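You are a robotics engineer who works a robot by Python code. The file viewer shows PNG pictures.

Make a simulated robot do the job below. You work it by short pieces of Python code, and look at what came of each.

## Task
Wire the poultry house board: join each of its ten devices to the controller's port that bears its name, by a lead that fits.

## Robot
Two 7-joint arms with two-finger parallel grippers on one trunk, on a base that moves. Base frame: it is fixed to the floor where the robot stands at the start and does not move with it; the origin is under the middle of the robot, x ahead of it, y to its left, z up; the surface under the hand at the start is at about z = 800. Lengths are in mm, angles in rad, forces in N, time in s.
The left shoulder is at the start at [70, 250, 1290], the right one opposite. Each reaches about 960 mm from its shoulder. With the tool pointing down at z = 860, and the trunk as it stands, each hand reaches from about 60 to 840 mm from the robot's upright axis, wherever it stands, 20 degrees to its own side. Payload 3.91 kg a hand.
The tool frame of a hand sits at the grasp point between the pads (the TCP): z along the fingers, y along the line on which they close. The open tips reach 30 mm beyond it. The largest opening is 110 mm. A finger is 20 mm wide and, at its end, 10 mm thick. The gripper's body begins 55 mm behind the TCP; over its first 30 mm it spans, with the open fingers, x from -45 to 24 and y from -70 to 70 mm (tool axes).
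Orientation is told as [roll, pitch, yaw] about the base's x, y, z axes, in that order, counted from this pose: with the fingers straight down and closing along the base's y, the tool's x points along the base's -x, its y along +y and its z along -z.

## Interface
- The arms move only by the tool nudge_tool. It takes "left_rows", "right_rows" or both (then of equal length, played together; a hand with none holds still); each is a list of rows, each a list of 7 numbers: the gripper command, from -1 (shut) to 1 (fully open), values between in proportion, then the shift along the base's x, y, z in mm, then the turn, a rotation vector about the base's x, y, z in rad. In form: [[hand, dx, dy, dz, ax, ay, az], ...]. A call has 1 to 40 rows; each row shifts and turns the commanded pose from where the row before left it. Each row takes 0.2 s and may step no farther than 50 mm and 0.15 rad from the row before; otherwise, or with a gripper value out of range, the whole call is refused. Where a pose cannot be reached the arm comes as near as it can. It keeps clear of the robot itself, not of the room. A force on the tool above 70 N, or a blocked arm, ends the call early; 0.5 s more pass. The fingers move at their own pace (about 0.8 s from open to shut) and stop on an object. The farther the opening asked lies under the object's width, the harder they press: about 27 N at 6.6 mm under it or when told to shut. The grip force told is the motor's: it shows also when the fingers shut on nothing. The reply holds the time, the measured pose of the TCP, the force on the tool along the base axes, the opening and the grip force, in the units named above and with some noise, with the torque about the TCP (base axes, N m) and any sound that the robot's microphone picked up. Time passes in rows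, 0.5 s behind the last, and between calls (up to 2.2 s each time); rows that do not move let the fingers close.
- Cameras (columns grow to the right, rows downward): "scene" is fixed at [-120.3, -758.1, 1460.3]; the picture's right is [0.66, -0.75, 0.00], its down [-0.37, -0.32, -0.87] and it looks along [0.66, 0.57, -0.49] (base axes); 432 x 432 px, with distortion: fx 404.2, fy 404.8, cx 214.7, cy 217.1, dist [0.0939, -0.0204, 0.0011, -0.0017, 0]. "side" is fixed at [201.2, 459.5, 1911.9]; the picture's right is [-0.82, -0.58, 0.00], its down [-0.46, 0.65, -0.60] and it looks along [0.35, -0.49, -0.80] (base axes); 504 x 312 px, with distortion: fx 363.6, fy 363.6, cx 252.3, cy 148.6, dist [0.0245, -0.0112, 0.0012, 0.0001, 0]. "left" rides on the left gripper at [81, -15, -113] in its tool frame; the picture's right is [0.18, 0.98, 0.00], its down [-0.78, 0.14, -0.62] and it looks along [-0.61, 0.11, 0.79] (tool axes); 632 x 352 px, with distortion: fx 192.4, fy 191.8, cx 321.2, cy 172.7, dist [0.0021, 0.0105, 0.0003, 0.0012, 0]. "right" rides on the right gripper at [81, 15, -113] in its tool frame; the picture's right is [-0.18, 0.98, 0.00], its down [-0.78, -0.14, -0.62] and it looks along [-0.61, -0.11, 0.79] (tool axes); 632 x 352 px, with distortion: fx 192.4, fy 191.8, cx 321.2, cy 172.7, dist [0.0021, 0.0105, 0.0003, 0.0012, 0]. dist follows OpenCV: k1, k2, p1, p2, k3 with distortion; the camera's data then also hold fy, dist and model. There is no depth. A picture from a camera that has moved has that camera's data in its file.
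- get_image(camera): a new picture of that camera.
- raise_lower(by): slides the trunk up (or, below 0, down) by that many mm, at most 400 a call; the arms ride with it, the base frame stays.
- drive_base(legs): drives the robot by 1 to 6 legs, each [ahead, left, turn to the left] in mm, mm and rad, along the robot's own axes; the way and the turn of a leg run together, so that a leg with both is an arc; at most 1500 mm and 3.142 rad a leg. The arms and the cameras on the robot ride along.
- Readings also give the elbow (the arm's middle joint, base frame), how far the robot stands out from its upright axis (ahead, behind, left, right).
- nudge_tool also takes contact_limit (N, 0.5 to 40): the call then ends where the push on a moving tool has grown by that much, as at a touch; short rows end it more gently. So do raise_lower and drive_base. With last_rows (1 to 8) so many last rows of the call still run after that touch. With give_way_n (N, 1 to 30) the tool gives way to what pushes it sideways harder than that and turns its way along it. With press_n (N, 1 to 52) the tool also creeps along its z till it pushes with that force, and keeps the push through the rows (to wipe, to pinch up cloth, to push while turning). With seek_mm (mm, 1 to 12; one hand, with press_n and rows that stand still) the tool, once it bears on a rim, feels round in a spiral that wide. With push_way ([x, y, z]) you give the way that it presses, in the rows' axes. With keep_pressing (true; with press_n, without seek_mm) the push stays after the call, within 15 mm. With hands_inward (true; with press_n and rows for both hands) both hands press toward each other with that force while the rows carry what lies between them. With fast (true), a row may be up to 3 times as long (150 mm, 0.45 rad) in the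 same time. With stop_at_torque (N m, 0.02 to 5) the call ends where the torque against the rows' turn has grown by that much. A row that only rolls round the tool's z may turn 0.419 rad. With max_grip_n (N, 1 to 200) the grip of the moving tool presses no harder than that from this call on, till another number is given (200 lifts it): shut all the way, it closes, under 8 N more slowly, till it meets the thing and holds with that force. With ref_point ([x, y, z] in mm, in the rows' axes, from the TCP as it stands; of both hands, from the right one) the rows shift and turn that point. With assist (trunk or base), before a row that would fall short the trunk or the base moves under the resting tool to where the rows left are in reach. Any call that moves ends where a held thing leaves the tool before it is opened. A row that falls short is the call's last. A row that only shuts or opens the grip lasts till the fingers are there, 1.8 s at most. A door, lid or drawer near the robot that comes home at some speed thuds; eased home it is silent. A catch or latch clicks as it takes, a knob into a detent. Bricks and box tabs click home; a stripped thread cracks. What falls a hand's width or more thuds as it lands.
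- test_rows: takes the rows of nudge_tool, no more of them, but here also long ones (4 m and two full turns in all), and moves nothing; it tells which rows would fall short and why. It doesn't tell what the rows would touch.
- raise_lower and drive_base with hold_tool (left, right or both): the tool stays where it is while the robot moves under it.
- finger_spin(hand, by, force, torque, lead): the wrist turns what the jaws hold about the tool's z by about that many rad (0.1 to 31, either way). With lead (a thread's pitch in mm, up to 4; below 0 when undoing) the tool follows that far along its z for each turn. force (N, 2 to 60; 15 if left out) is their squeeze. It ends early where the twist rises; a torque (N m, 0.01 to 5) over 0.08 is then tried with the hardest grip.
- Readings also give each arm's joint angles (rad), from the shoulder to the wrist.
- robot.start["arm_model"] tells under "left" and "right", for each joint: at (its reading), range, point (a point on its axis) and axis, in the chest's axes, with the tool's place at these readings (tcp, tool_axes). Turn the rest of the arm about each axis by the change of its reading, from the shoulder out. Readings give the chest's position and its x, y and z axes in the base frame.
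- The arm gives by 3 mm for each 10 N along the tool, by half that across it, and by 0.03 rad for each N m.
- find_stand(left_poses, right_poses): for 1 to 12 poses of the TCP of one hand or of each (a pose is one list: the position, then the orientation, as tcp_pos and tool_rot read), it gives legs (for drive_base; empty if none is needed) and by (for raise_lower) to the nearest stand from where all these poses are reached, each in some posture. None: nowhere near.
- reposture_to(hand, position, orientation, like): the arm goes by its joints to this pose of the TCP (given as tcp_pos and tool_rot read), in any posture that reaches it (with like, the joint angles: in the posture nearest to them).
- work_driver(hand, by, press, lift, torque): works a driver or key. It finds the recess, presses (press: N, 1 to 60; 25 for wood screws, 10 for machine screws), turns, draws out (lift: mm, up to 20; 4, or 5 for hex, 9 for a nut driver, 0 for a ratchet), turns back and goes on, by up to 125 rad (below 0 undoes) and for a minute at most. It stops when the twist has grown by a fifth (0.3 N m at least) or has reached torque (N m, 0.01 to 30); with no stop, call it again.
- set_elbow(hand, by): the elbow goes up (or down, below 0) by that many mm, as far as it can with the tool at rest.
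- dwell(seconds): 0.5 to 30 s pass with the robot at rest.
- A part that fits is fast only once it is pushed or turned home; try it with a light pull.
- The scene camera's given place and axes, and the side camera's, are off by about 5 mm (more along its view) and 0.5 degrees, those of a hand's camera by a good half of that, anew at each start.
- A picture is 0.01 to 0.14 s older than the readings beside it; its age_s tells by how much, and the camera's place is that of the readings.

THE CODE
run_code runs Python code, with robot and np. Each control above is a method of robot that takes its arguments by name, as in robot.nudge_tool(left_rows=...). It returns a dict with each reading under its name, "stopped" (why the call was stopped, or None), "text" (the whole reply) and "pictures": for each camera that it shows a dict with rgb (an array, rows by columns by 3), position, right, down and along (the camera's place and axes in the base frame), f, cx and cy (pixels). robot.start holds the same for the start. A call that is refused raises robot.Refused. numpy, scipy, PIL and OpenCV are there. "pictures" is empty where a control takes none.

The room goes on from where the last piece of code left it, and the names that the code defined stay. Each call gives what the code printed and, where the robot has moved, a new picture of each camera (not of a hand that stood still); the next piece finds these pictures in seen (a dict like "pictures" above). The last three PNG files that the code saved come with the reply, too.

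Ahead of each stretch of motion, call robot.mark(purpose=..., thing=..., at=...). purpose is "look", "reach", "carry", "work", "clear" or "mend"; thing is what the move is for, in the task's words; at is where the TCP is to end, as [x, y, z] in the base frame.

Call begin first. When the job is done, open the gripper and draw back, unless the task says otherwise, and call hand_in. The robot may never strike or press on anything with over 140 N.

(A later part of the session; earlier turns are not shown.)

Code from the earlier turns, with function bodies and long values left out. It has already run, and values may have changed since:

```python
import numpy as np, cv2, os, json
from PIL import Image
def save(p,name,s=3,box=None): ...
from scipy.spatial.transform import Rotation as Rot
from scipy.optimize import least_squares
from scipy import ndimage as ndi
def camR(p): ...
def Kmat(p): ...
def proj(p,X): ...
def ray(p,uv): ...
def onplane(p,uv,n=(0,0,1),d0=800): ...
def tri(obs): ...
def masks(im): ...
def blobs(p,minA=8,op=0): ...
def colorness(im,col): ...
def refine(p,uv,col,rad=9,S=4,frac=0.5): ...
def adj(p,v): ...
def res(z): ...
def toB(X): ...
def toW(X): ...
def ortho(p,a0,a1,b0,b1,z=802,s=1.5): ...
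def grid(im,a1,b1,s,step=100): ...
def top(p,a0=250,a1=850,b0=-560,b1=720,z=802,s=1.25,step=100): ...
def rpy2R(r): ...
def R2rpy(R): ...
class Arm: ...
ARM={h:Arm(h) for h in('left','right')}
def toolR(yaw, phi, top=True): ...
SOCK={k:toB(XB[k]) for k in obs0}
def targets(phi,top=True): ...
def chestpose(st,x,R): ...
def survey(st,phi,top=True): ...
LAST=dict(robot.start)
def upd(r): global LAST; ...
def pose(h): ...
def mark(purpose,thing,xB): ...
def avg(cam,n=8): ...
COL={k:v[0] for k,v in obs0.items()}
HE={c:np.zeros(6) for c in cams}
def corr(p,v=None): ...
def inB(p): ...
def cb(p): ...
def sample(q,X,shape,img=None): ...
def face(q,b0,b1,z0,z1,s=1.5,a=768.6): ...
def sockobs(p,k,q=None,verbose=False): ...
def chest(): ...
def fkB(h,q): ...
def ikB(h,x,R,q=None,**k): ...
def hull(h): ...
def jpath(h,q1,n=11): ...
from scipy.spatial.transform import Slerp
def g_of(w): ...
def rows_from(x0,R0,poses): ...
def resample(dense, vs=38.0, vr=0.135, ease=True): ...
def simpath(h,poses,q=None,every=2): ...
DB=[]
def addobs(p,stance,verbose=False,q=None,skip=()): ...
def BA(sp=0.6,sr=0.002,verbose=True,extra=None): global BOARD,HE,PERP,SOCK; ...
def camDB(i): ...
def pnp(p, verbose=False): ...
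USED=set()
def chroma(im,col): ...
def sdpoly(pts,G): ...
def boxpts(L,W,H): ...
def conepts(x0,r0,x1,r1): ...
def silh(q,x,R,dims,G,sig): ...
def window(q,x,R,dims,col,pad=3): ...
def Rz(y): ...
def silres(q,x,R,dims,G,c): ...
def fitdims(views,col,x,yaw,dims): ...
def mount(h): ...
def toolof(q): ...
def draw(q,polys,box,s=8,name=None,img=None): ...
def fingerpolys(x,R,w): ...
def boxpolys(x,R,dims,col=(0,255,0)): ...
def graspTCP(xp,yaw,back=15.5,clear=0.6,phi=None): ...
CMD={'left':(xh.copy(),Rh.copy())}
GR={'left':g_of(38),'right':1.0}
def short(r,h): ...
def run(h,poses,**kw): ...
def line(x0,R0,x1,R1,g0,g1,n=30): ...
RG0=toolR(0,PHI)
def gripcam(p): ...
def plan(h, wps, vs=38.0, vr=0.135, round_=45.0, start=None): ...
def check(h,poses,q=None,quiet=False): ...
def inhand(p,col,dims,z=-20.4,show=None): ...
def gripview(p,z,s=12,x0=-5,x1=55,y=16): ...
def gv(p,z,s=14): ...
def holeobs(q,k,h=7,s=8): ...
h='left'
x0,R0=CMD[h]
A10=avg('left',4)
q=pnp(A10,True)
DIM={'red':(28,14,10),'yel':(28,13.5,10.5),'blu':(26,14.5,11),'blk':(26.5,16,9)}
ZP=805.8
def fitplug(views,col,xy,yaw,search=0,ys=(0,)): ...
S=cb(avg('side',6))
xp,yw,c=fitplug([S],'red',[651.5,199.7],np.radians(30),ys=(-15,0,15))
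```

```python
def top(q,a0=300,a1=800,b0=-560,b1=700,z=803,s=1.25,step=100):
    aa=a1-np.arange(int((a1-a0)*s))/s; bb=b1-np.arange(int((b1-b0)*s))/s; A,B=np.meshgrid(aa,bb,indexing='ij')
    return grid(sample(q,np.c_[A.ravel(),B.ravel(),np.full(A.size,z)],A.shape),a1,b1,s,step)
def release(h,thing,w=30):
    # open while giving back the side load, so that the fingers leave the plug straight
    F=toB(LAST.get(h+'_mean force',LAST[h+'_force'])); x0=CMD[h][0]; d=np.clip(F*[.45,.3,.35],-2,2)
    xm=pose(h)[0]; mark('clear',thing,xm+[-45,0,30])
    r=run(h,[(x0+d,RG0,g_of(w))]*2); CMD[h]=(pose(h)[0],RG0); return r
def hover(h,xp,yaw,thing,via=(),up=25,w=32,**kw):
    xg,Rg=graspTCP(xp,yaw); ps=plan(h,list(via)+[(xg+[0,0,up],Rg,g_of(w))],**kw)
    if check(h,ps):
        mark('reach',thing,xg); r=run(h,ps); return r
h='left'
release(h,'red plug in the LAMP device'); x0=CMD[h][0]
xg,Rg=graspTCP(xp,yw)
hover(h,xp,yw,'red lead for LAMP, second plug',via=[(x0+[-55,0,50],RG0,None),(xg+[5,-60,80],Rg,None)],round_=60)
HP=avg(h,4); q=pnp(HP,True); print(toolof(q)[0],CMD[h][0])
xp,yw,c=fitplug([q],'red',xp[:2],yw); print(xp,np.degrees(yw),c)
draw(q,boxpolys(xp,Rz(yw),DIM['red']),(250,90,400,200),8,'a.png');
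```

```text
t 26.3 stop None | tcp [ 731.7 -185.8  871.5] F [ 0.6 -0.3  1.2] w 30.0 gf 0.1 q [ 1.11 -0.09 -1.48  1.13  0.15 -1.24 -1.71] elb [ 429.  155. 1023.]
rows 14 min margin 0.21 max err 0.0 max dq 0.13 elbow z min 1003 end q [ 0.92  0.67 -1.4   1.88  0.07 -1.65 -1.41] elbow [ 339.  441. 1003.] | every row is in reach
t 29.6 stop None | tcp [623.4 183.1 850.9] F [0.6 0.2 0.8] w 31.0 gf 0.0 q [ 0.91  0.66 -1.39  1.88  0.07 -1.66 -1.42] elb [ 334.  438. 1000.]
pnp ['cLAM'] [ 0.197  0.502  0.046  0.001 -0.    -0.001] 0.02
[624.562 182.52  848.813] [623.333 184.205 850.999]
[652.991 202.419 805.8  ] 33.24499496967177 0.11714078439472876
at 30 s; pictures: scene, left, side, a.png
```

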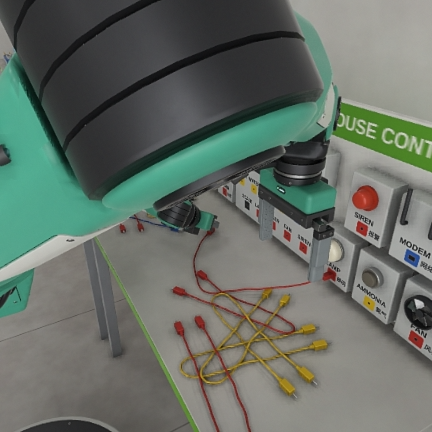

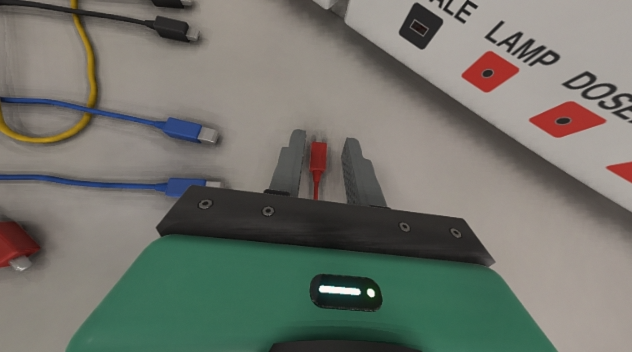

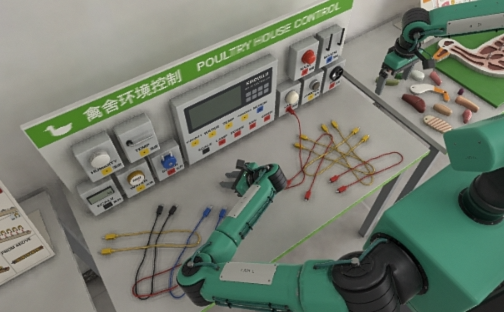

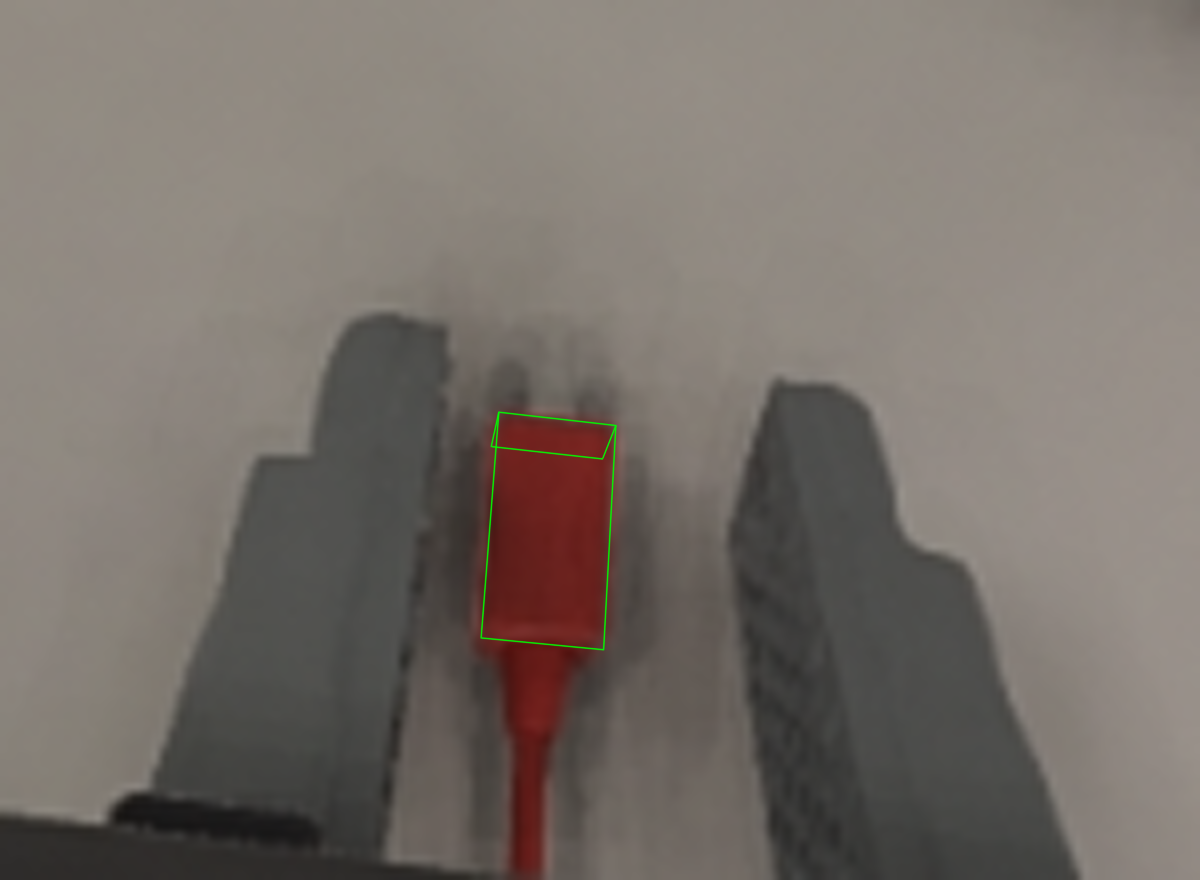

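```python
HZ={'left':-18.4,'right':-18.4}
def grab(h,q,xp,yaw,thing,back=15.5,lim=2.5):
    # q: corrected hover camera in which the plug was fitted
    xt,Rt=toolof(q); xg,Rg=graspTCP(xp,yaw,back); x0,R0=CMD[h]; g=GR[h]
    d=xg-xt; dz=(824.6-xt[2]); d[2]=0
    ang=np.linalg.norm(Rot.from_matrix(Rg@R0.T).as_rotvec()); print('grab correction',d.round(1),'turn %.1f deg'%np.degrees(ang),'down %.1f'%dz)
    n0=max(2,int(np.ceil(ang/0.07)),int(np.ceil(np.linalg.norm(d)/5))); sl=Slerp([0,1],Rot.from_matrix([R0,Rg])); z1=min(dz+13,0)
    ps=[(x0+d*(i+1)/n0+[0,0,z1*(i+1)/n0],sl((i+1)/n0).as_matrix(),g) for i in range(n0)]
    ps+=[(x0+d+[0,0,dz+k],Rg,g) for k in(8,4,1.5,0,-1.5,-3,-4.5)]
    mark('reach',thing,xg); r=run(h,ps,contact_limit=lim); zm=pose(h)[0][2]
    CMD[h]=(np.r_[(x0+d)[:2],zm],Rg)
    if not r['stopped'] or zm>828.0: print('UNEXPECTED touch height',zm); return False
    r=run(h,[(CMD[h][0]+[0,0,0.4],Rg,-1)]); return 11<LAST[h+'_grip_width']<19
def carry(h,k,thing,via=None,stand=45,lift=75,**kw):
    x0,R0=CMD[h]; xs_=SOCK[k]-[34.3+stand,0,HZ[h]]
    if via is None:
        v=xs_-x0; side=-np.sign(v[1])*min(60,abs(v[1])*.3)
        via=[(x0+[0,0,lift],None,None),(xs_+[-18,side,max(0,min(30,x0[2]+lift-xs_[2]))],RG0,None)]
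    ps=plan(h,list(via)+[(xs_,RG0,None)],round_=70,**kw)
    if check(h,ps):
        mark('carry',thing,xs_)
        for i in range(0,len(ps),40): r=run(h,ps[i:i+40])
        return r
def measure(h,k,col,n=6,name='a.png'):
    p=avg(h,n); q=pnp(p,True); xt,Rt=toolof(q); hz=HZ[h]; H=DIM[col][2]
    im,xs,ys=gripview(p,hz+H/2); c=chroma(im,col); pr=c[:,np.abs(ys)<3.5].mean(1)
    ins=pr[(xs>22)&(xs<27)].mean() if col!='blk' else pr[(xs>26)&(xs<30)].mean(); out=pr[(xs>48)&(xs<53)].mean(); thr=(ins+out)/2
    j=np.nonzero((xs>25)&(pr<thr))[0]; xf=xs[j.max()]
    row=c[(xs>xf-2.6)&(xs<xf-1.0)].mean(0); lo=np.percentile(row,10); hi=row[np.abs(ys)<3].mean()
    L,nn=ndi.label(row>(lo+hi)/2); jj=np.nonzero(L==L[len(ys)//2])[0]; yc=ys[jj].mean(); wd=ys[jj].max()-ys[jj].min()
    ph=np.array([xf,yc,hz]); tgt=SOCK[k].copy()
    ho=holeobs(q,k) if col in('red','yel') else None
    if ho is not None: print('hole off',(ho[3]-SOCK[k]).round(2),round(ho[1],1),round(ho[2],1))
    if k in q['obs']: tgt=sockobs(p,k,q=q)[3]
    tip=xt+Rt@RG0.T@(ph+[8,0,0]); d=tgt-[0,0,.15]-tip; d[0]+=8
    print('in hand',ph.round(2),'w %.1f'%wd,'| tool',xt.round(1),'rot err',Rot.from_matrix(Rt@RG0.T).as_rotvec().round(4),'| to go',d.round(2))
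    g=gripcam(p); a=draw(g,boxpolys(ph,np.eye(3),DIM[col]),(265,65,395,200),6)
    b=np.hstack([gv(p,hz+H/2),gv(p,hz)])[:810]; Image.fromarray(np.hstack([a,b])).save(name)
    return d,q
h='left'
if grab(h,q,xp,yw,'red lead for LAMP, second plug'):
    carry(h,'cLAM','red lead, plug to the LAMP port',lift=55)
    d,q=measure(h,'cLAM','red')
```

```text
grab correction [-0.3  1.1  0. ] turn 2.5 deg down -24.2
t 32.1 stop stopped in row 9 (left hand): the force on the tool changed by as much as was asked; the commanded pose now lies on the row's line, as far along as the tool got | tcp [623.5 183.9 825.9] F [-0.5 -0.8  0.7] w 31.0 gf 0.1 q [ 0.89  0.64 -1.42  1.82  0.04 -1.66 -1.36] elb [334. 429. 992.]
   >> stopped in row 9 (left hand): the force on the tool changed by as much as was asked; the commanded pose now lies on the row's line, as far along as the tool got
t 32.6 stop None | tcp [621.3 185.1 825.5] F [0.1 0.3 0.2] w 13.7 gf 26.9 q [ 0.89  0.64 -1.42  1.82  0.04 -1.66 -1.36] elb [335. 435. 991.]
rows 7 min margin 0.38 max err 0.0 max dq 0.13 elbow z min 1000 end q [ 1.06  0.69 -1.45  1.81  0.19 -1.15 -1.74] elbow [ 361.  447. 1042.] | every row is in reach
t 34.5 stop None | tcp [689.4 122.9 882.6] F [-0.   0.4 -0.5] w 13.7 gf 27.1 q [ 1.05  0.69 -1.44  1.81  0.18 -1.15 -1.74] elb [ 354.  446. 1043.]
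hole off [ 0.    1.98 -1.4 ] 6.4 6.0
in hand [ 33.88   0.58 -18.4 ] w 14.1 | tool [688.2 123.8 882.2] rot err [ 0.002 -0.     0.004] | to go [46.18 -1.32  1.08]
at 35 s; pictures: scene, left, side, a.png
```

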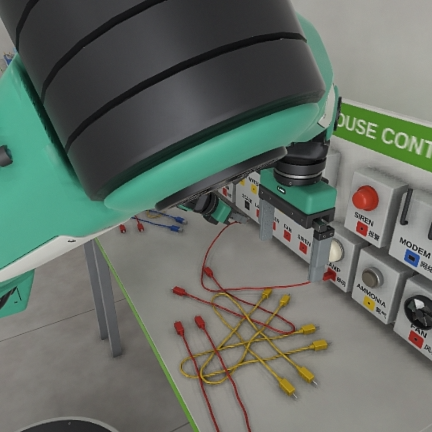

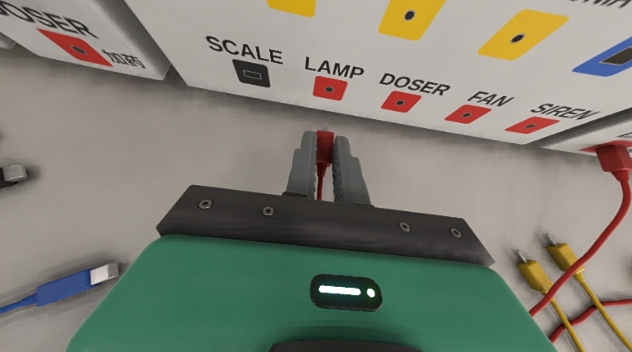

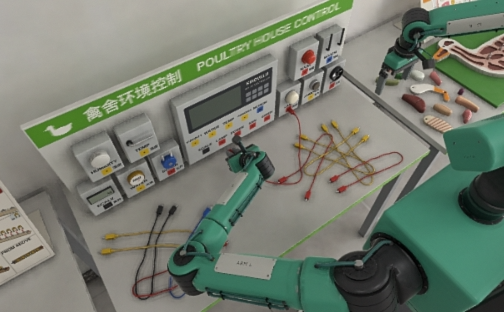

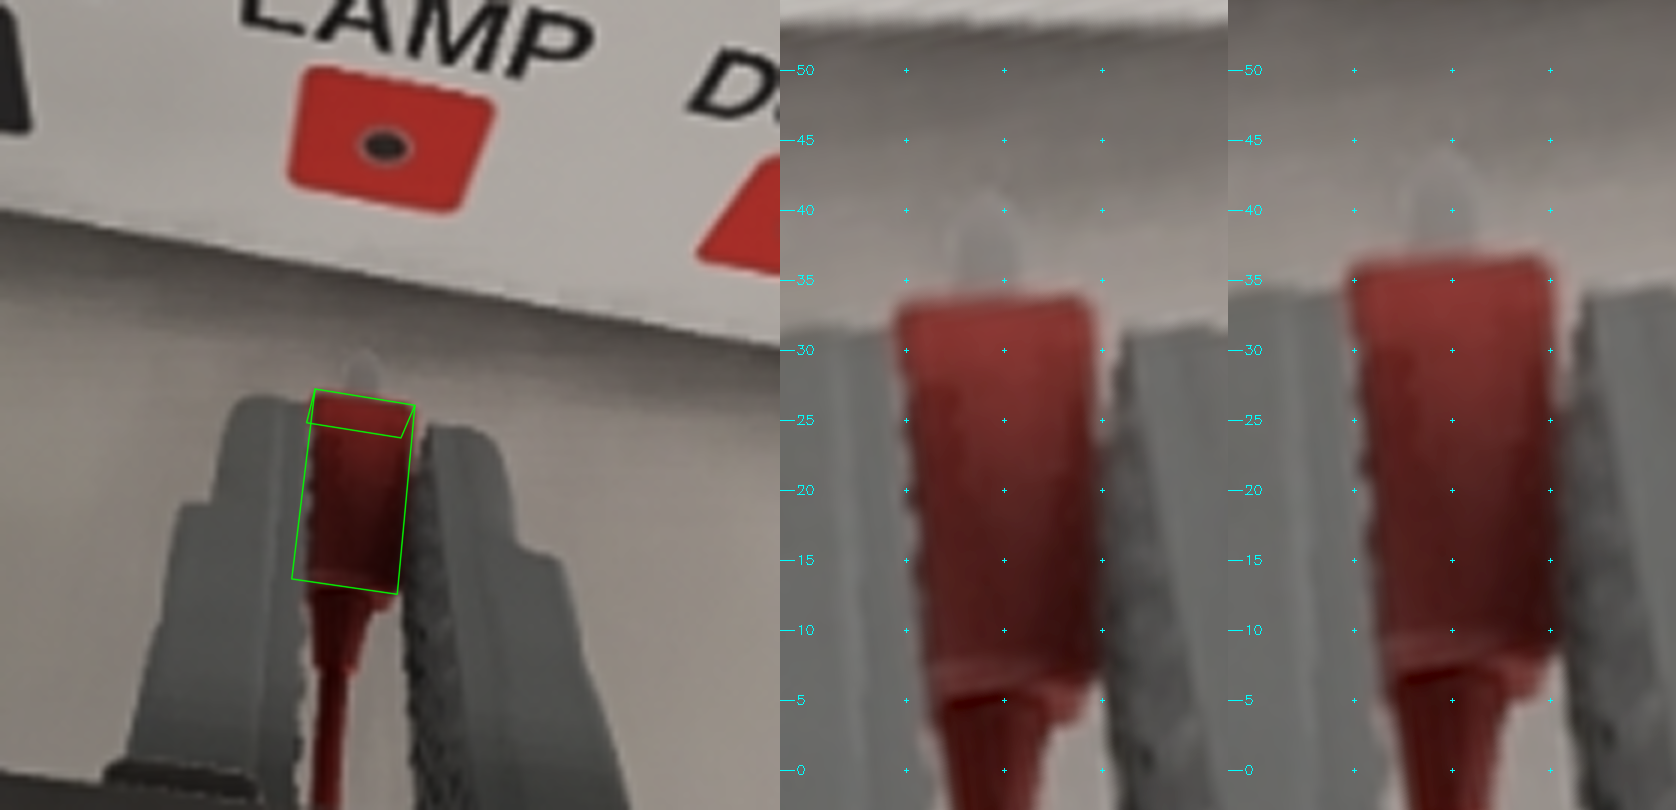

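```python
def okplate(k,w,hh):
    w0,h0=(28.4,26.6) if COL[k]=='blu' else (27.0,25.1)
    return abs(w-w0)<1.5 and abs(hh-h0)<1.2
def pnp(p,verbose=False,skip=()):
    q=cb(p); v=np.zeros(6); o={}
    for it in range(3):
        o={}
        for k in SOCK:
            if k in USED or k in skip: continue
            r=sockobs(p,k,q=q)
            if r is None: continue
            uv,w,hh,X=r
            if okplate(k,w,hh) and np.linalg.norm(X-SOCK[k])<(9 if it==0 else 3): o[k]=uv
        if not o: break
        X=np.array([SOCK[k] for k in o]);U=np.array(list(o.values()))
        f=lambda v: np.r_[(proj(inB(corr(p,HE[p['cam']]+v)),X)-U).ravel()/0.12,v/np.r_[[1.]*3,[.002]*3]]
        v=least_squares(f,np.zeros(6),loss='soft_l1',f_scale=2,x_scale='jac').x; q=inB(corr(p,HE[p['cam']]+v))
    if verbose: print('pnp',list(o),v.round(4),np.abs(f(v)[:-6]*.12).max().round(2) if o else None)
    q['nobs']=len(o); q['obs']=o; q['raw']=p
    return q
d,q=measure('left','cLAM','red')
DB.append((q['raw'],1,q['obs'])); q2=pnp(HP,True); DB.append((HP,1,q2['obs']))
BA(sp=1.0,sr=0.002)
d,q=measure('left','cLAM','red')
```

```text
pnp ['cAMM', 'cSCA', 'cLAM', 'cDOS', 'cFAN', 'cSIR', 'dDOS'] [ 2.08  -1.177  1.77   0.     0.001 -0.   ] 0.29
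hole off [ 0.    0.17 -0.41] 6.3 5.9
in hand [ 33.88   0.63 -18.4 ] w 14.2 | tool [690.  121.7 881.2] rot err [0.002 0.    0.004] | to go [44.37  0.64  2.14]
pnp ['cSCA', 'cLAM', 'cDOS'] [-0.014  0.688 -0.267 -0.     0.    -0.001] 0.02
('scene', 20, np.float64(0.05), array([-0.,  0., -0., -0.,  0.,  0.]))
('side', 16, np.float64(0.05), array([ 0., -0.,  0., -0., -0.,  0.]))
('left', 14, np.float64(0.07), array([-0.426, -0.34 , -0.334,  0.001,  0.   ,  0.   ]))
('right', 12, np.float64(0.07), array([ 0.63 ,  0.233, -0.379,  0.001, -0.   ,  0.   ]))
('left', 16, np.float64(0.05), array([ 0.7  ,  0.538,  0.918, -0.001,  0.   ,  0.001]))
('right', 10, np.float64(0.05), array([-0.968,  0.158,  0.081, -0.   , -0.001, -0.   ]))
('side', 15, np.float64(0.05), array([ 0., -0., -0., -0.,  0., -0.]))
('left', 10, np.float64(0.06), array([-0.344, -0.694, -0.413,  0.   ,  0.001, -0.001]))
('left', 2, np.float64(0.1), array([-1.557,  1.13 , -0.591,  0.002, -0.003,  0.002]))
('left', 5, np.float64(0.03), array([-0.06 , -0.037,  0.086, -0.   ,  0.001, -0.001]))
('left', 7, np.float64(0.06), array([ 1.565, -1.021,  1.574, -0.   ,  0.   , -0.   ]))
('left', 3, np.float64(0.02), array([-0.228,  0.589, -0.276, -0.   ,  0.001, -0.001]))
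{'scene': array([-1.916, -1.02 ,  6.386,  0.003,  0.006, -0.003]), 'side': array([ 3.182, -0.617, -0.799,  0.002,  0.002, -0.003]), 'left': array([-2.011,  0.637,  3.687,  0.004,  0.003, -0.001]), 'right': array([-1.368,  2.078, -1.488,  0.001, -0.004, -0.001])} [768.266   0.     -0.001] [[-1.443 -0.046  0.001]
 [-0.    -0.    -0.   ]]
{'cHUM': [768.3, 225.7, 934.9], 'cWAT': [768.3, 157.9, 935.0], 'cTEM': [768.2, 89.6, 934.9], 'cAMM': [768.2, 21.7, 934.9], 'cMOD': [768.2, -46.4, 934.9], 'cSCA': [768.3, 191.8, 864.8], 'cLAM': [768.3, 123.6, 864.8], 'cDOS': [768.3, 55.6, 865.0], 'cFAN': [768.3, -12.6, 864.6], 'cSIR': [768.3, -80.5, 864.7], 'dHUM': [768.3, 512.8, 1012.1], 'dTEM': [768.2, 393.0, 1012.0], 'dSCA': [768.4, 562.6, 851.8], 'dWAT': [768.4, 447.6, 851.8], 'dDOS': [768.3, 332.7, 851.9], 'dSIR': [768.1, -247.4, 1011.7], 'dMOD': [768.1, -367.6, 1011.8], 'dLAM': [768.3, -187.5, 851.6], 'dAMM': [768.2, -302.6, 851.4], 'dFAN': [768.2, -417.9, 851.3]}
pnp ['cAMM', 'cSCA', 'cLAM', 'cDOS', 'cFAN', 'cSIR', 'dDOS'] [ 1.597 -1.043  1.567  0.     0.    -0.   ] 0.14
hole off [ 0.    0.17 -0.4 ] 6.3 5.9
in hand [ 34.04   0.5  -18.4 ] w 14.1 | tool [689.8 122.2 881.2] rot err [ 0.002 -0.     0.004] | to go [44.49  0.67  1.82]
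at 35 s; pictures: a.png
```

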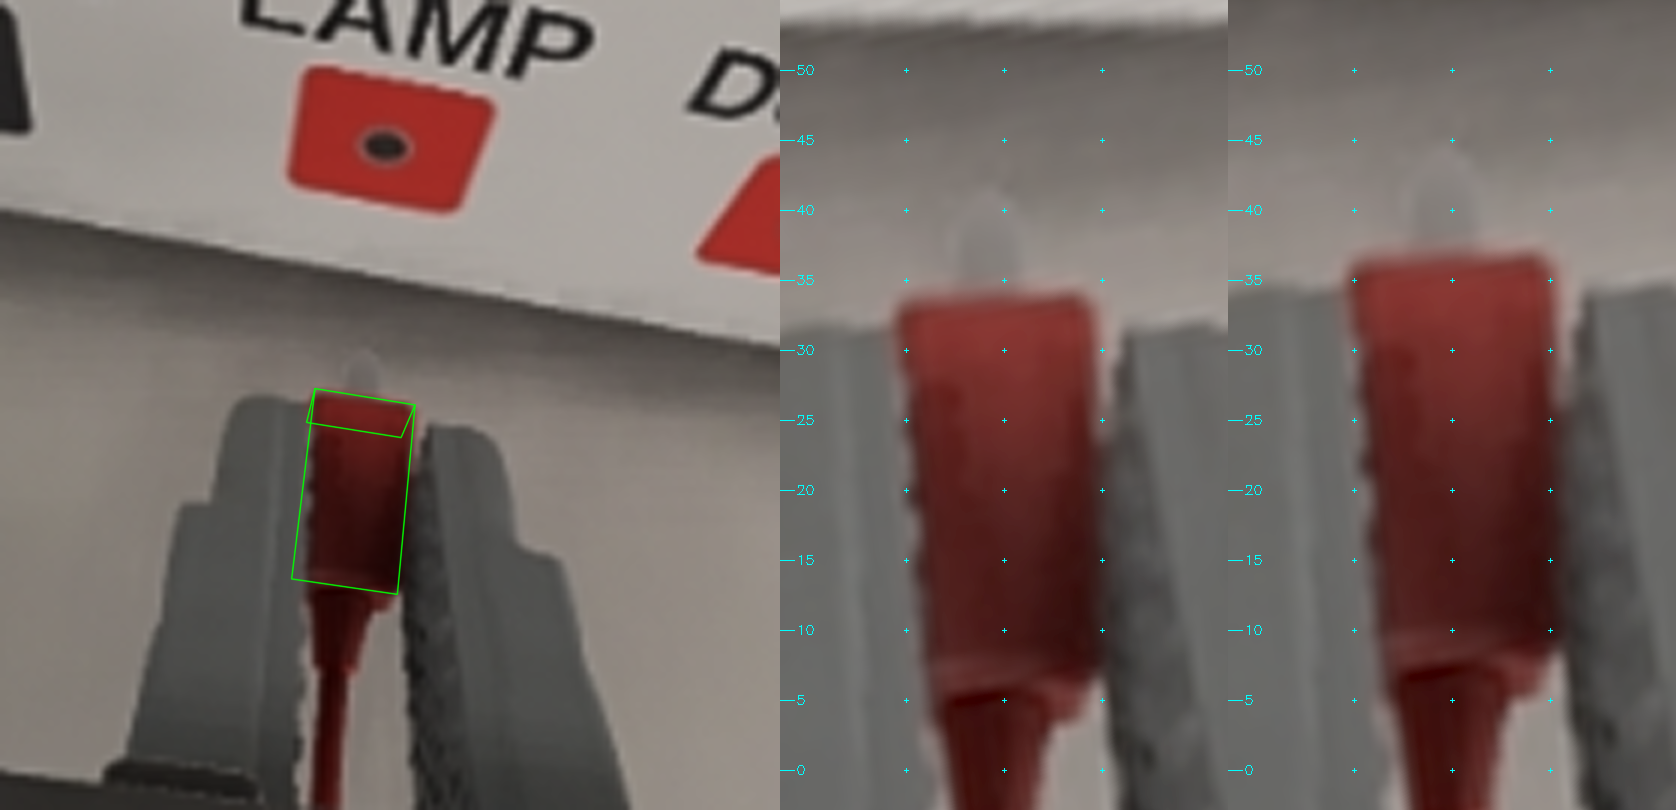

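```python
PIN={'red':10.5,'yel':14,'blu':14,'blk':12}
def insert(h,k,col,d,thing,lim=15):
    x0,R0=CMD[h]; xm0=pose(h)[0]; D=d[0]; P=PIN[col]; lat=np.array([0,d[1],d[2]])
    free=D-P-3; n=max(1,int(np.ceil(free/10))); steps=[(free*(i+1)/n,min(1,(i+1)/max(1,n-1))) for i in range(n)]
    steps+=[(a,1) for a in np.arange(free+3.5,D+14,3.5)]
    ps=[(x0+lat*f+[a,0,0],RG0,-1) for a,f in steps]
    mark('work',thing,x0+lat+[D,0,0]); r=run(h,ps,contact_limit=lim)
    went=pose(h)[0][0]-xm0[0]; CMD[h]=(x0+lat+[went,0,0],RG0)
    print('went %.1f of %.1f'%(went,D),'snap' if 'snap' in r['text'] or 'click' in r['text'] else 'no snap'); return r,D-went
def seatview(h,k,name='a.png'):
    p=avg(h,4); q=pnp(p,True,skip=(k,)); xt,Rt=toolof(q); print('tool',xt.round(1),'rel socket',(SOCK[k]-xt).round(1)); save(p,name,7,(255,75,395,200)); return q
r,left=insert('left','cLAM','red',d,'red plug into the LAMP port'); q=seatview('left','cLAM')
```

```text
t 37.7 stop stopped in row 11 (left hand): the force on the tool changed by as much as was asked; the commanded pose now lies on the row's line, as far along as the tool got | tcp [733.4 123.5 884.4] F [-2.7  0.8 -0.5] w 13.6 gf 26.9 q [ 1.09  0.63 -1.43  1.67  0.25 -1.08 -1.8 ] elb [ 375.  429. 1044.]
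   >> heard: snap
   >> stopped in row 11 (left hand): the force on the tool changed by as much as was asked; the commanded pose now lies on the row's line, as far along as the tool got
went 44.1 of 44.5 snap
pnp ['cWAT', 'cTEM', 'cAMM', 'cSCA', 'cDOS', 'cFAN', 'cSIR', 'dDOS'] [ 1.253 -0.456  0.97   0.001  0.001 -0.   ] 0.35
tool [734.5 123.3 883.3] rel socket [ 33.8   0.3 -18.5]
at 38 s; pictures: scene, left, side, a.png
```

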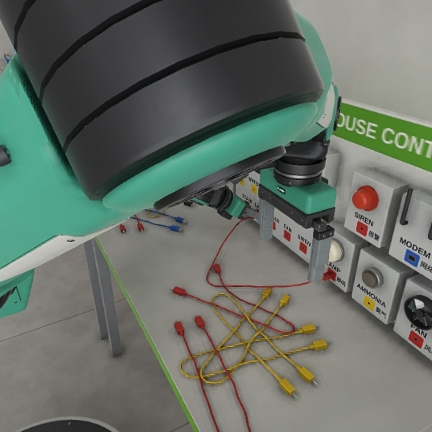

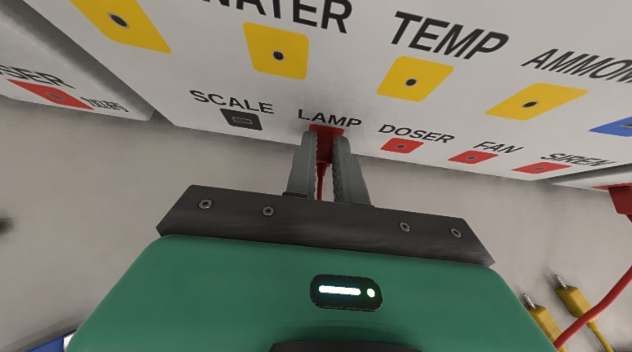

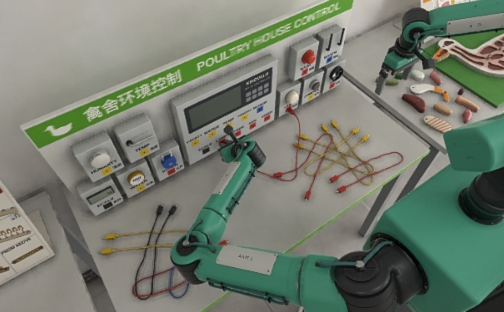

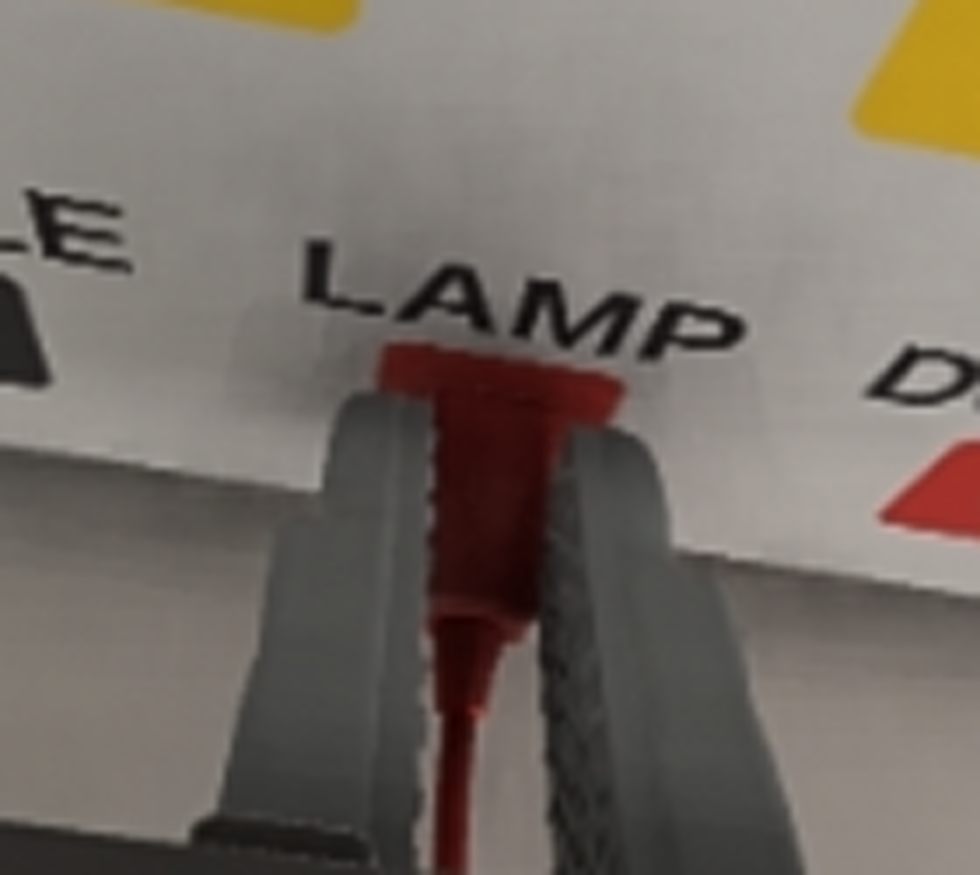

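```python
def pull(h,N=3.0):
    x0=CMD[h][0]; xm0=pose(h)[0]; F=toB(LAST[h+'_force'])[0]; a=float(np.clip((N-F)/2.1,1.5,9))
    r=run(h,[(x0+[-a,0,0],RG0,-1)]*3); Fa=toB(LAST[h+'_force'])[0]; mv=pose(h)[0][0]-xm0[0]
    print('pull %.1f N, moved %.1f of %.1f'%(Fa,mv,-a)); return Fa>1.2
ok=pull('left'); USED.add('cLAM')
Sc=avg('scene',8); Si=avg('side',8)
save(Sc,'a.png',8,(160,200,345,340)); Image.fromarray(np.vstack([top(cb(Sc)),top(cb(Si))])).save('b.png')
```

```text
t 38.4 stop None | tcp [733.3 123.7 884.1] F [ 4.7 -1.3 -3.5] w 13.6 gf 27.0 q [ 1.09  0.64 -1.43  1.67  0.24 -1.07 -1.8 ] elb [ 368.  430. 1049.]
   >> left_mean force: [3.35, -1.76, -2.94]
   >> right_mean force: [-0.27, 0.14, -0.45]
pull 4.7 N, moved -0.2 of -2.7
at 38 s; pictures: scene, side, a.png, b.png
```

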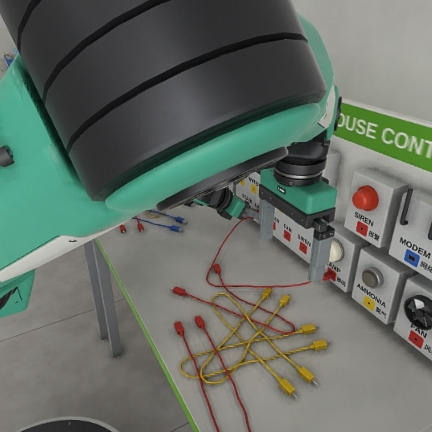

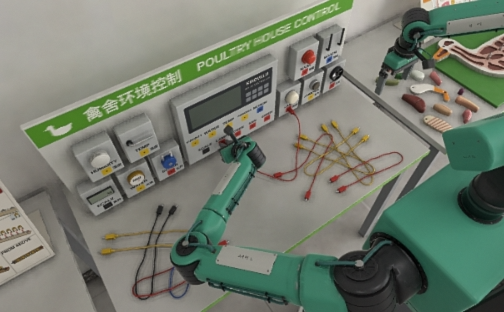

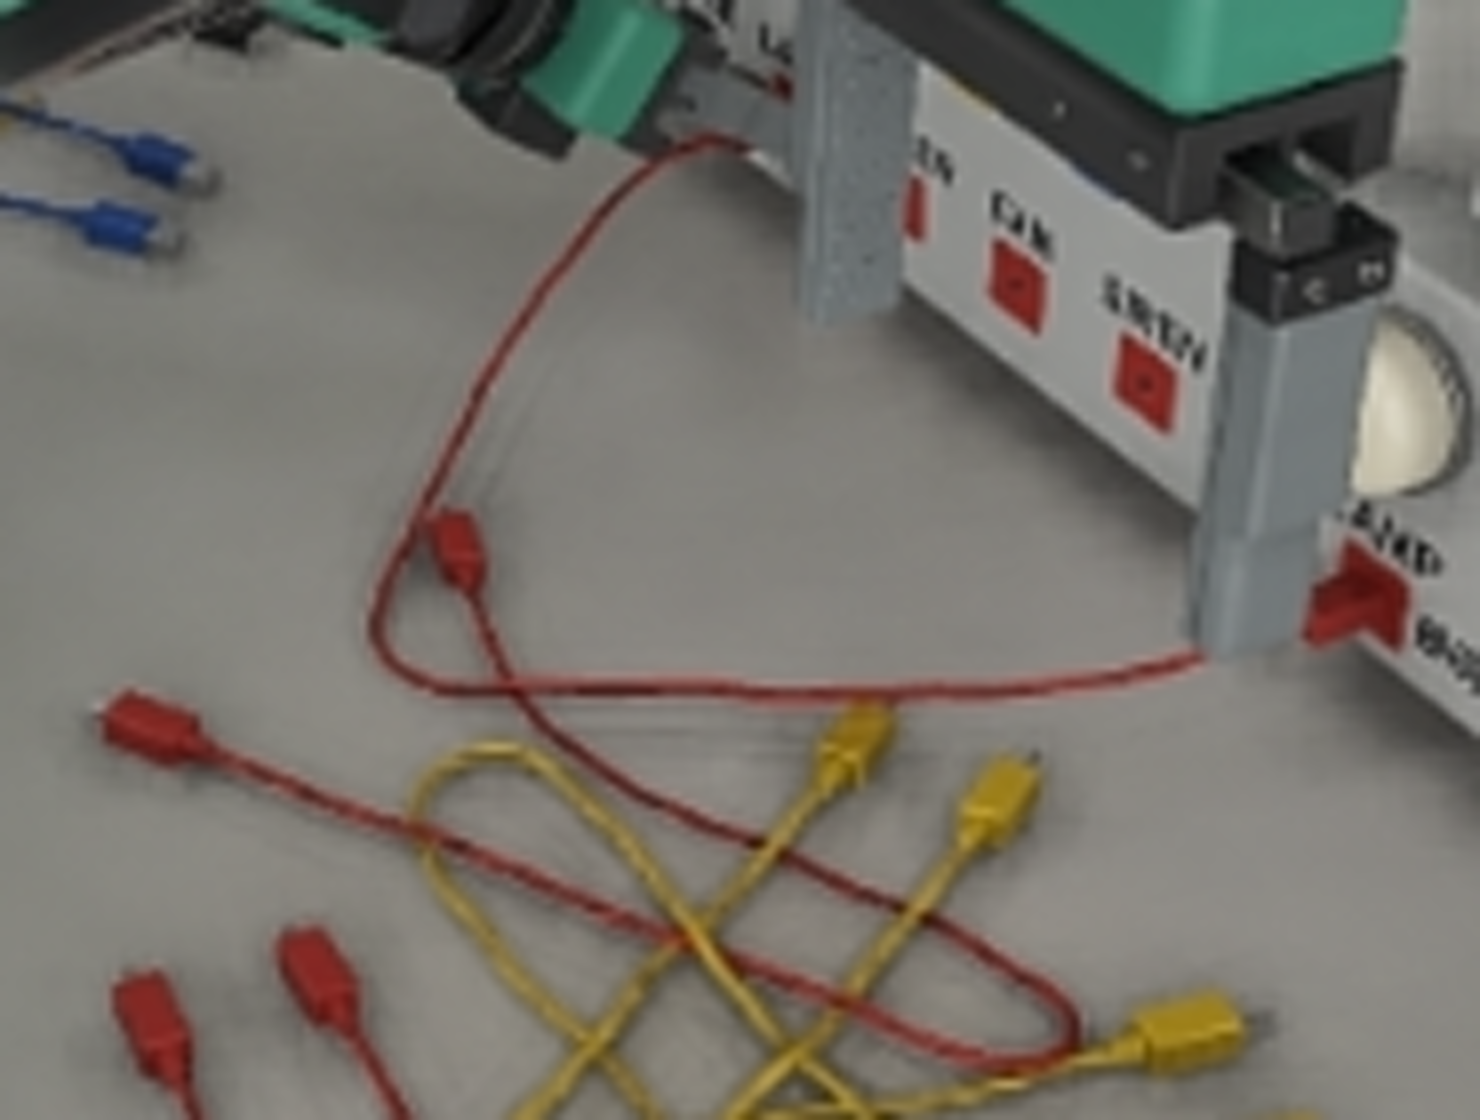

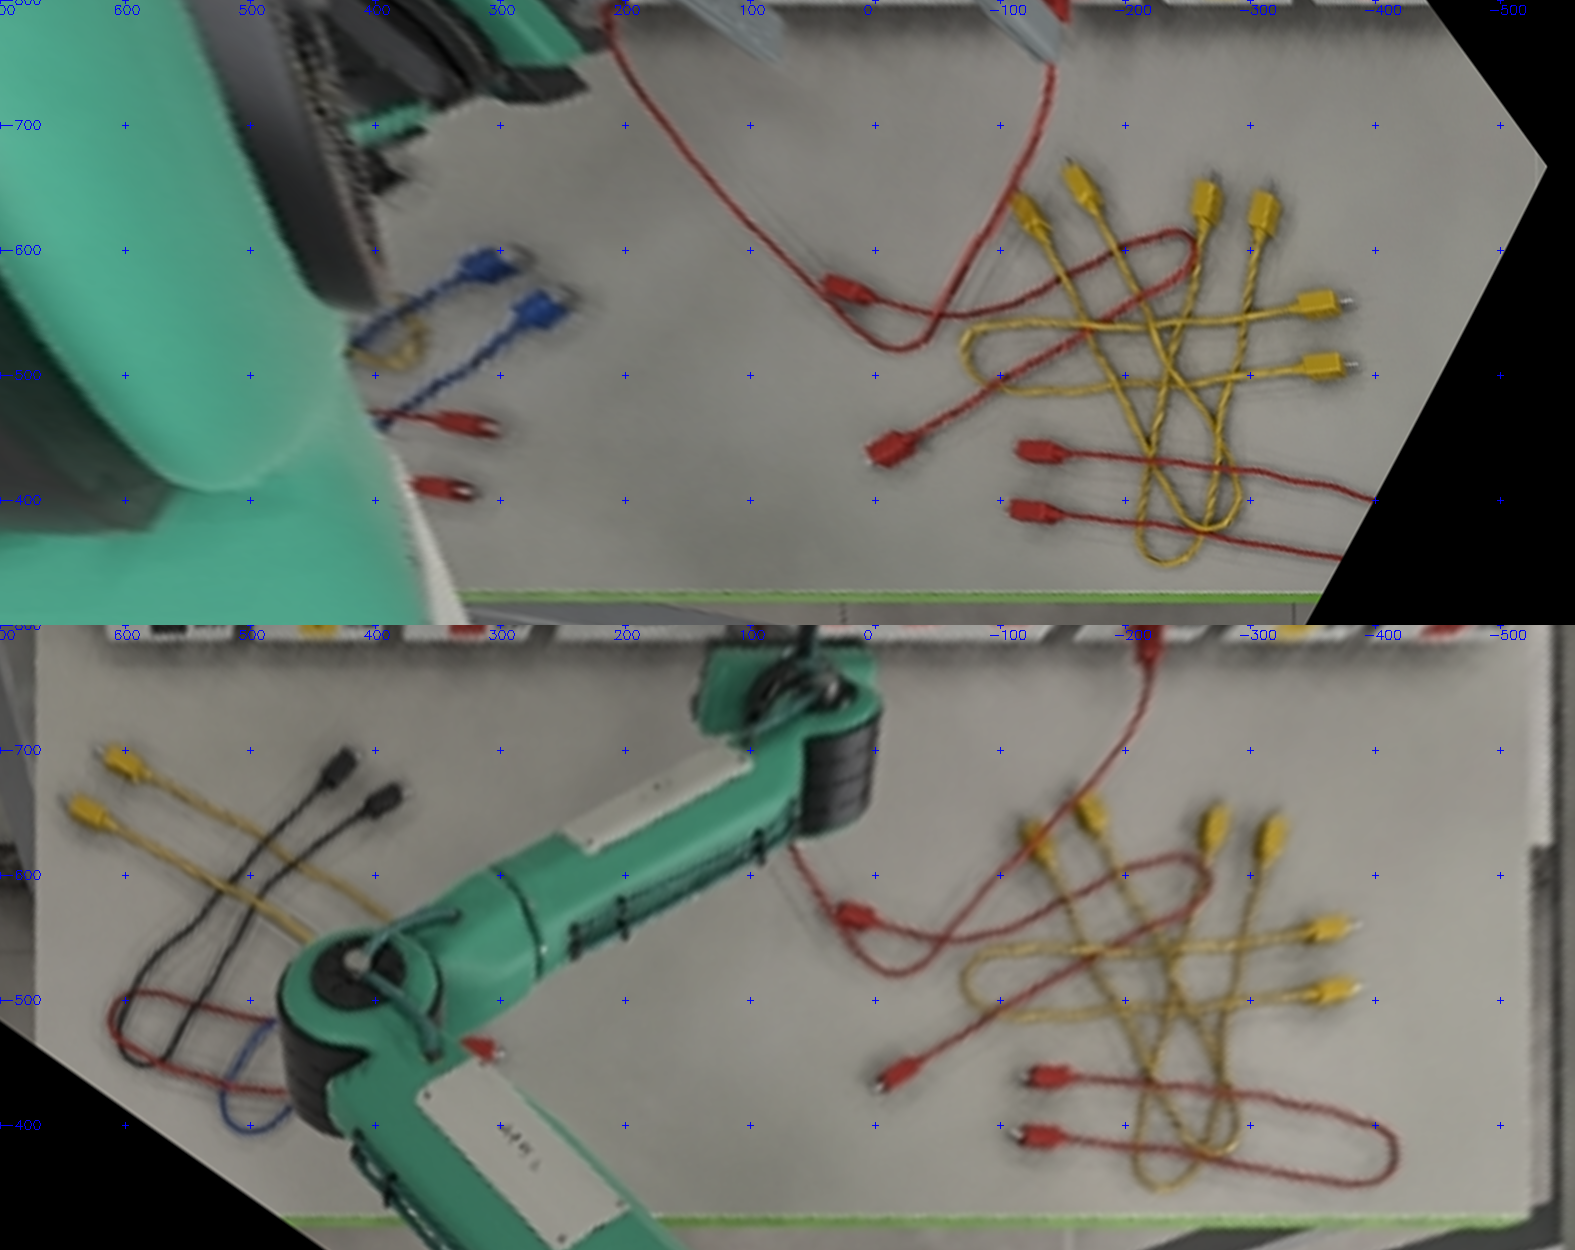

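```python
def release(h,thing,w=30):
    F=toB(LAST[h+'_force']); x0=CMD[h][0]; d=np.array([np.clip(F[0]/2.4,-2,2),0,0])
    xm=pose(h)[0]; mark('clear',thing,xm+[-45,0,30])
    r=run(h,[(x0+d,RG0,g_of(w))]*2); CMD[h]=(0.5*(pose(h)[0]+CMD[h][0]),RG0); return r
def look(h,col,xp,yw,ys=(0,),name='a.png'):
    p=avg(h,6); q=pnp(p,True); xp,yw,c=fitplug([q],col,xp[:2],yw,ys=ys); print('plug',xp.round(1),'yaw %.1f'%np.degrees(yw),'fit %.3f'%c,'tool',toolof(q)[0].round(1))
    draw(q,boxpolys(xp,Rz(yw),DIM[col]),(240,85,410,205),8,name); return q,xp,yw
h='left'
release(h,'red plug in the LAMP port'); x0=CMD[h][0]
xp,yw=np.array([663.8,382.8,ZP]),np.radians(-58.2); xg,Rg=graspTCP(xp,yw)
hover(h,xp,yw,'black lead for SCALE, first plug',via=[(x0+[-55,0,40],RG0,None),(xg+[5,-50,75],Rg,None)],round_=60,w=34)
q,xp,yw=look(h,'blk',xp,yw)
```

```text
t 39.1 stop None | tcp [732.5 123.1 884.7] F [ 0.  -0.4  1. ] w 29.9 gf 0.1 q [ 1.09  0.63 -1.43  1.67  0.24 -1.08 -1.8 ] elb [ 370.  432. 1046.]
rows 13 min margin 0.00 max err 407.4 max dq 0.76 elbow z min 934 end q [ 0.36  0.77 -0.08  1.31  1.63 -1.29 -3.  ] elbow [199. 486. 934.] | every row is in reach
t 43.7 stop None | tcp [647.9 411.2 848.6] F [ 1.1  0.1 -0.1] w 34.0 gf 0.0 q [ 1.58  1.1  -2.29  1.3   0.03  0.7  -1.93] elb [ 269.  560. 1186.]
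pnp ['dWAT'] [ 2.483 -2.575  0.809 -0.001 -0.001 -0.001] 0.02
plug [665.8 385.2 805.8] yaw -55.0 fit 0.329 tool [647.3 408.5 846.8]
at 44 s; pictures: scene, left, side, a.png
```

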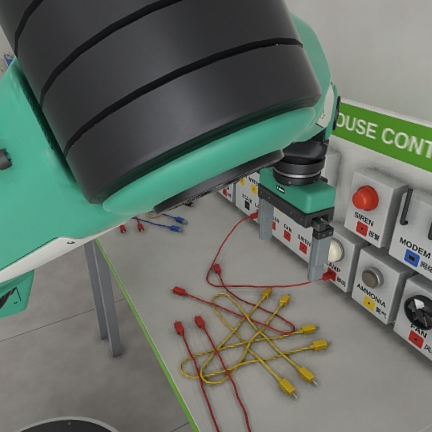

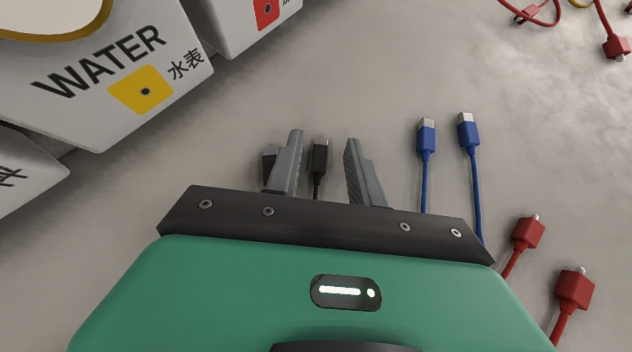

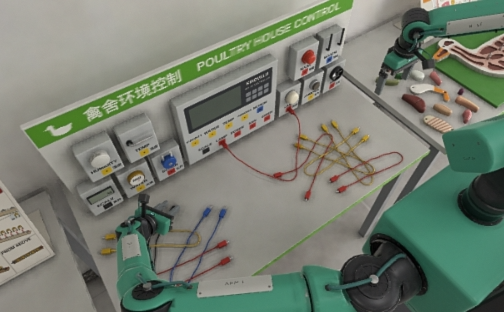

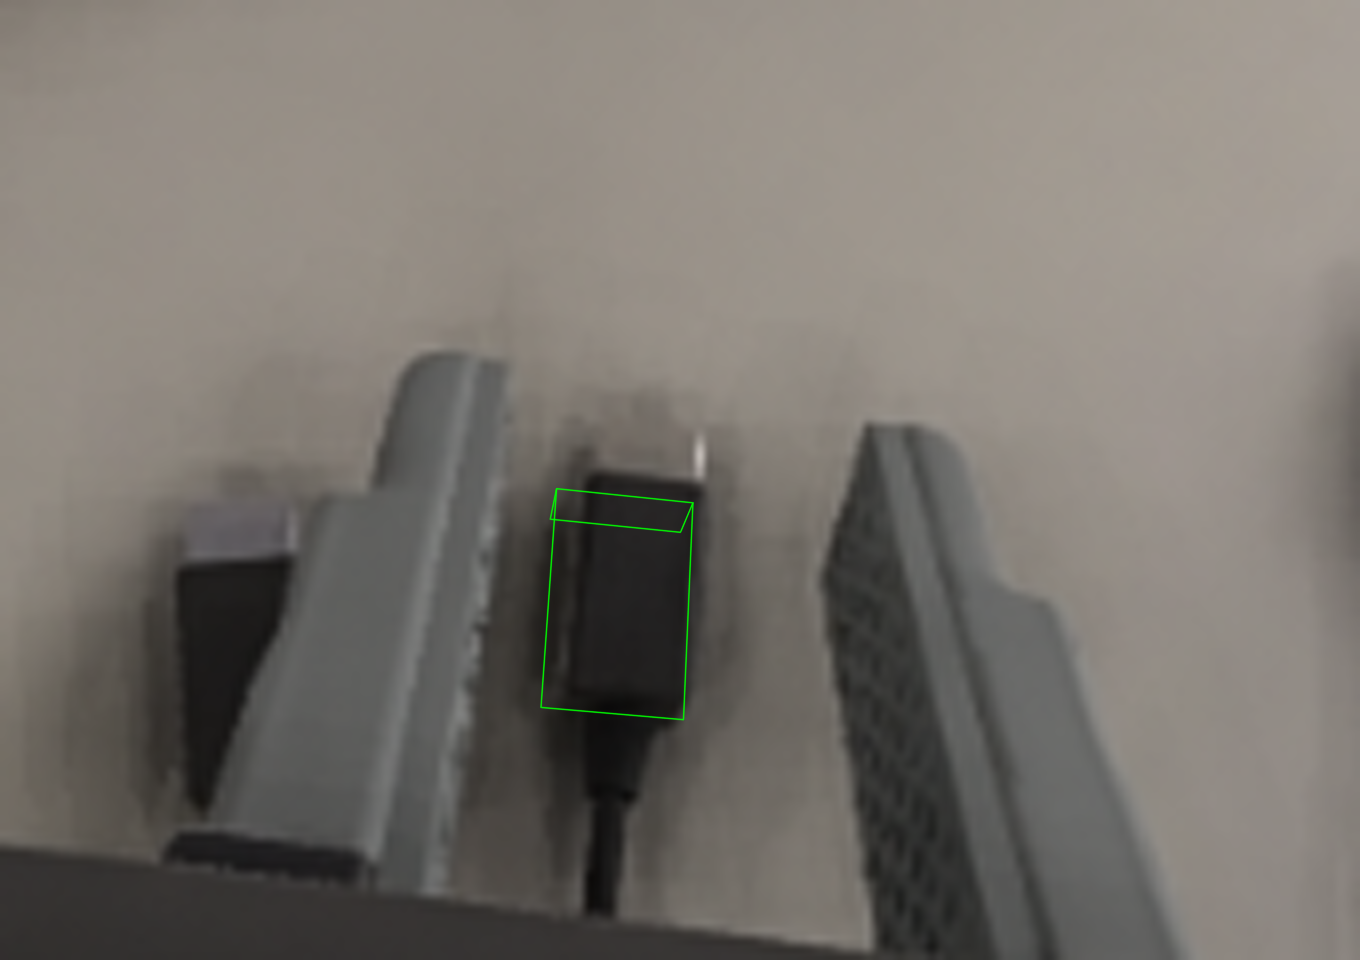

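```python
def chroma(im,col):
    f=im.astype(float)
    if col=='blk': return -np.clip(f.mean(2),40,68)
    return colorness(im,col)/(f.max(2)+25)
DIM['blk']=(28,14,10); DIM['blu']=(28,14,10.5); DIM['yel']=(28,14,10)
q,xp,yw=look('left','blk',xp,yw)
z=fitdims([q,camDB(7),camDB(4)],'blk',xp,yw,[28,14,10]); print(z)
# better predictor of the arm: damped steps, finer rows
def simq(h,poses,q=None,start=None,sub=4,lam=0.003):
    A=ARM[h]; q=np.array(LAST[h+'_joint angles']) if q is None else q.copy(); c,Rc=chest(); x0,R0=CMD[h] if start is None else start; out=[]
    for x,R,g in poses:
        sl=Slerp([0,1],Rot.from_matrix([R0,R])); qa=q.copy()
        for t in np.arange(1,sub+1)/sub:
            xc=Rc.T@(x0+(x-x0)*t-c)-[4,0,-1.5]; Rt=Rc.T@sl(t).as_matrix()
            for k in range(4):
                xx,RR,P,Ax=A.fk(q); e=np.r_[(xc-xx)/1000,Rot.from_matrix(Rt@RR.T).as_rotvec()]
                J=np.vstack([np.cross(Ax,xx-P).T/1000,Ax.T]); q=np.clip(q+J.T@np.linalg.solve(J@J.T+1e-5*np.eye(6),e),A.lim[:,0],A.lim[:,1])
        xx,RR,P,Ax=A.fk(q); out.append((q.copy(),np.abs(q-qa).max(),np.linalg.norm(xc-xx),fkB(h,q)[2][3],np.min(np.minimum(q-A.lim[:,0],A.lim[:,1]-q)))); x0,R0=x,R
    return out
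def check(h,poses,q=None,quiet=False):
    o=simq(h,poses,q); E=np.array([v[3] for v in o]); t=robot.test_rows(**{h+'_rows':rows_from(*CMD[h],poses[:40])})['text']
    dq=max(v[1] for v in o); er=max(v[2] for v in o); mg=min(v[4] for v in o)
    if not quiet: print('rows',len(poses),'min margin %.2f'%mg,'max err %.1f'%er,'max dq %.2f'%dq,'elbow z min %.0f'%E[:,2].min(),'end q',o[-1][0].round(2),'elbow',E[-1].round(),'|',t)
    return t=='every row is in reach' and E[:,2].min()>930 and er<3 and dq<0.5
```

```text
pnp ['dWAT'] [ 2.484 -2.574  0.81  -0.001 -0.001 -0.001] 0.02
plug [665.6 383.3 805.8] yaw -57.5 fit 0.349 tool [647.3 408.5 846.8]
[665.274 384.893 804.865  -1.003  26.958  16.771   6.867]
at 44 s; pictures: a.png
```

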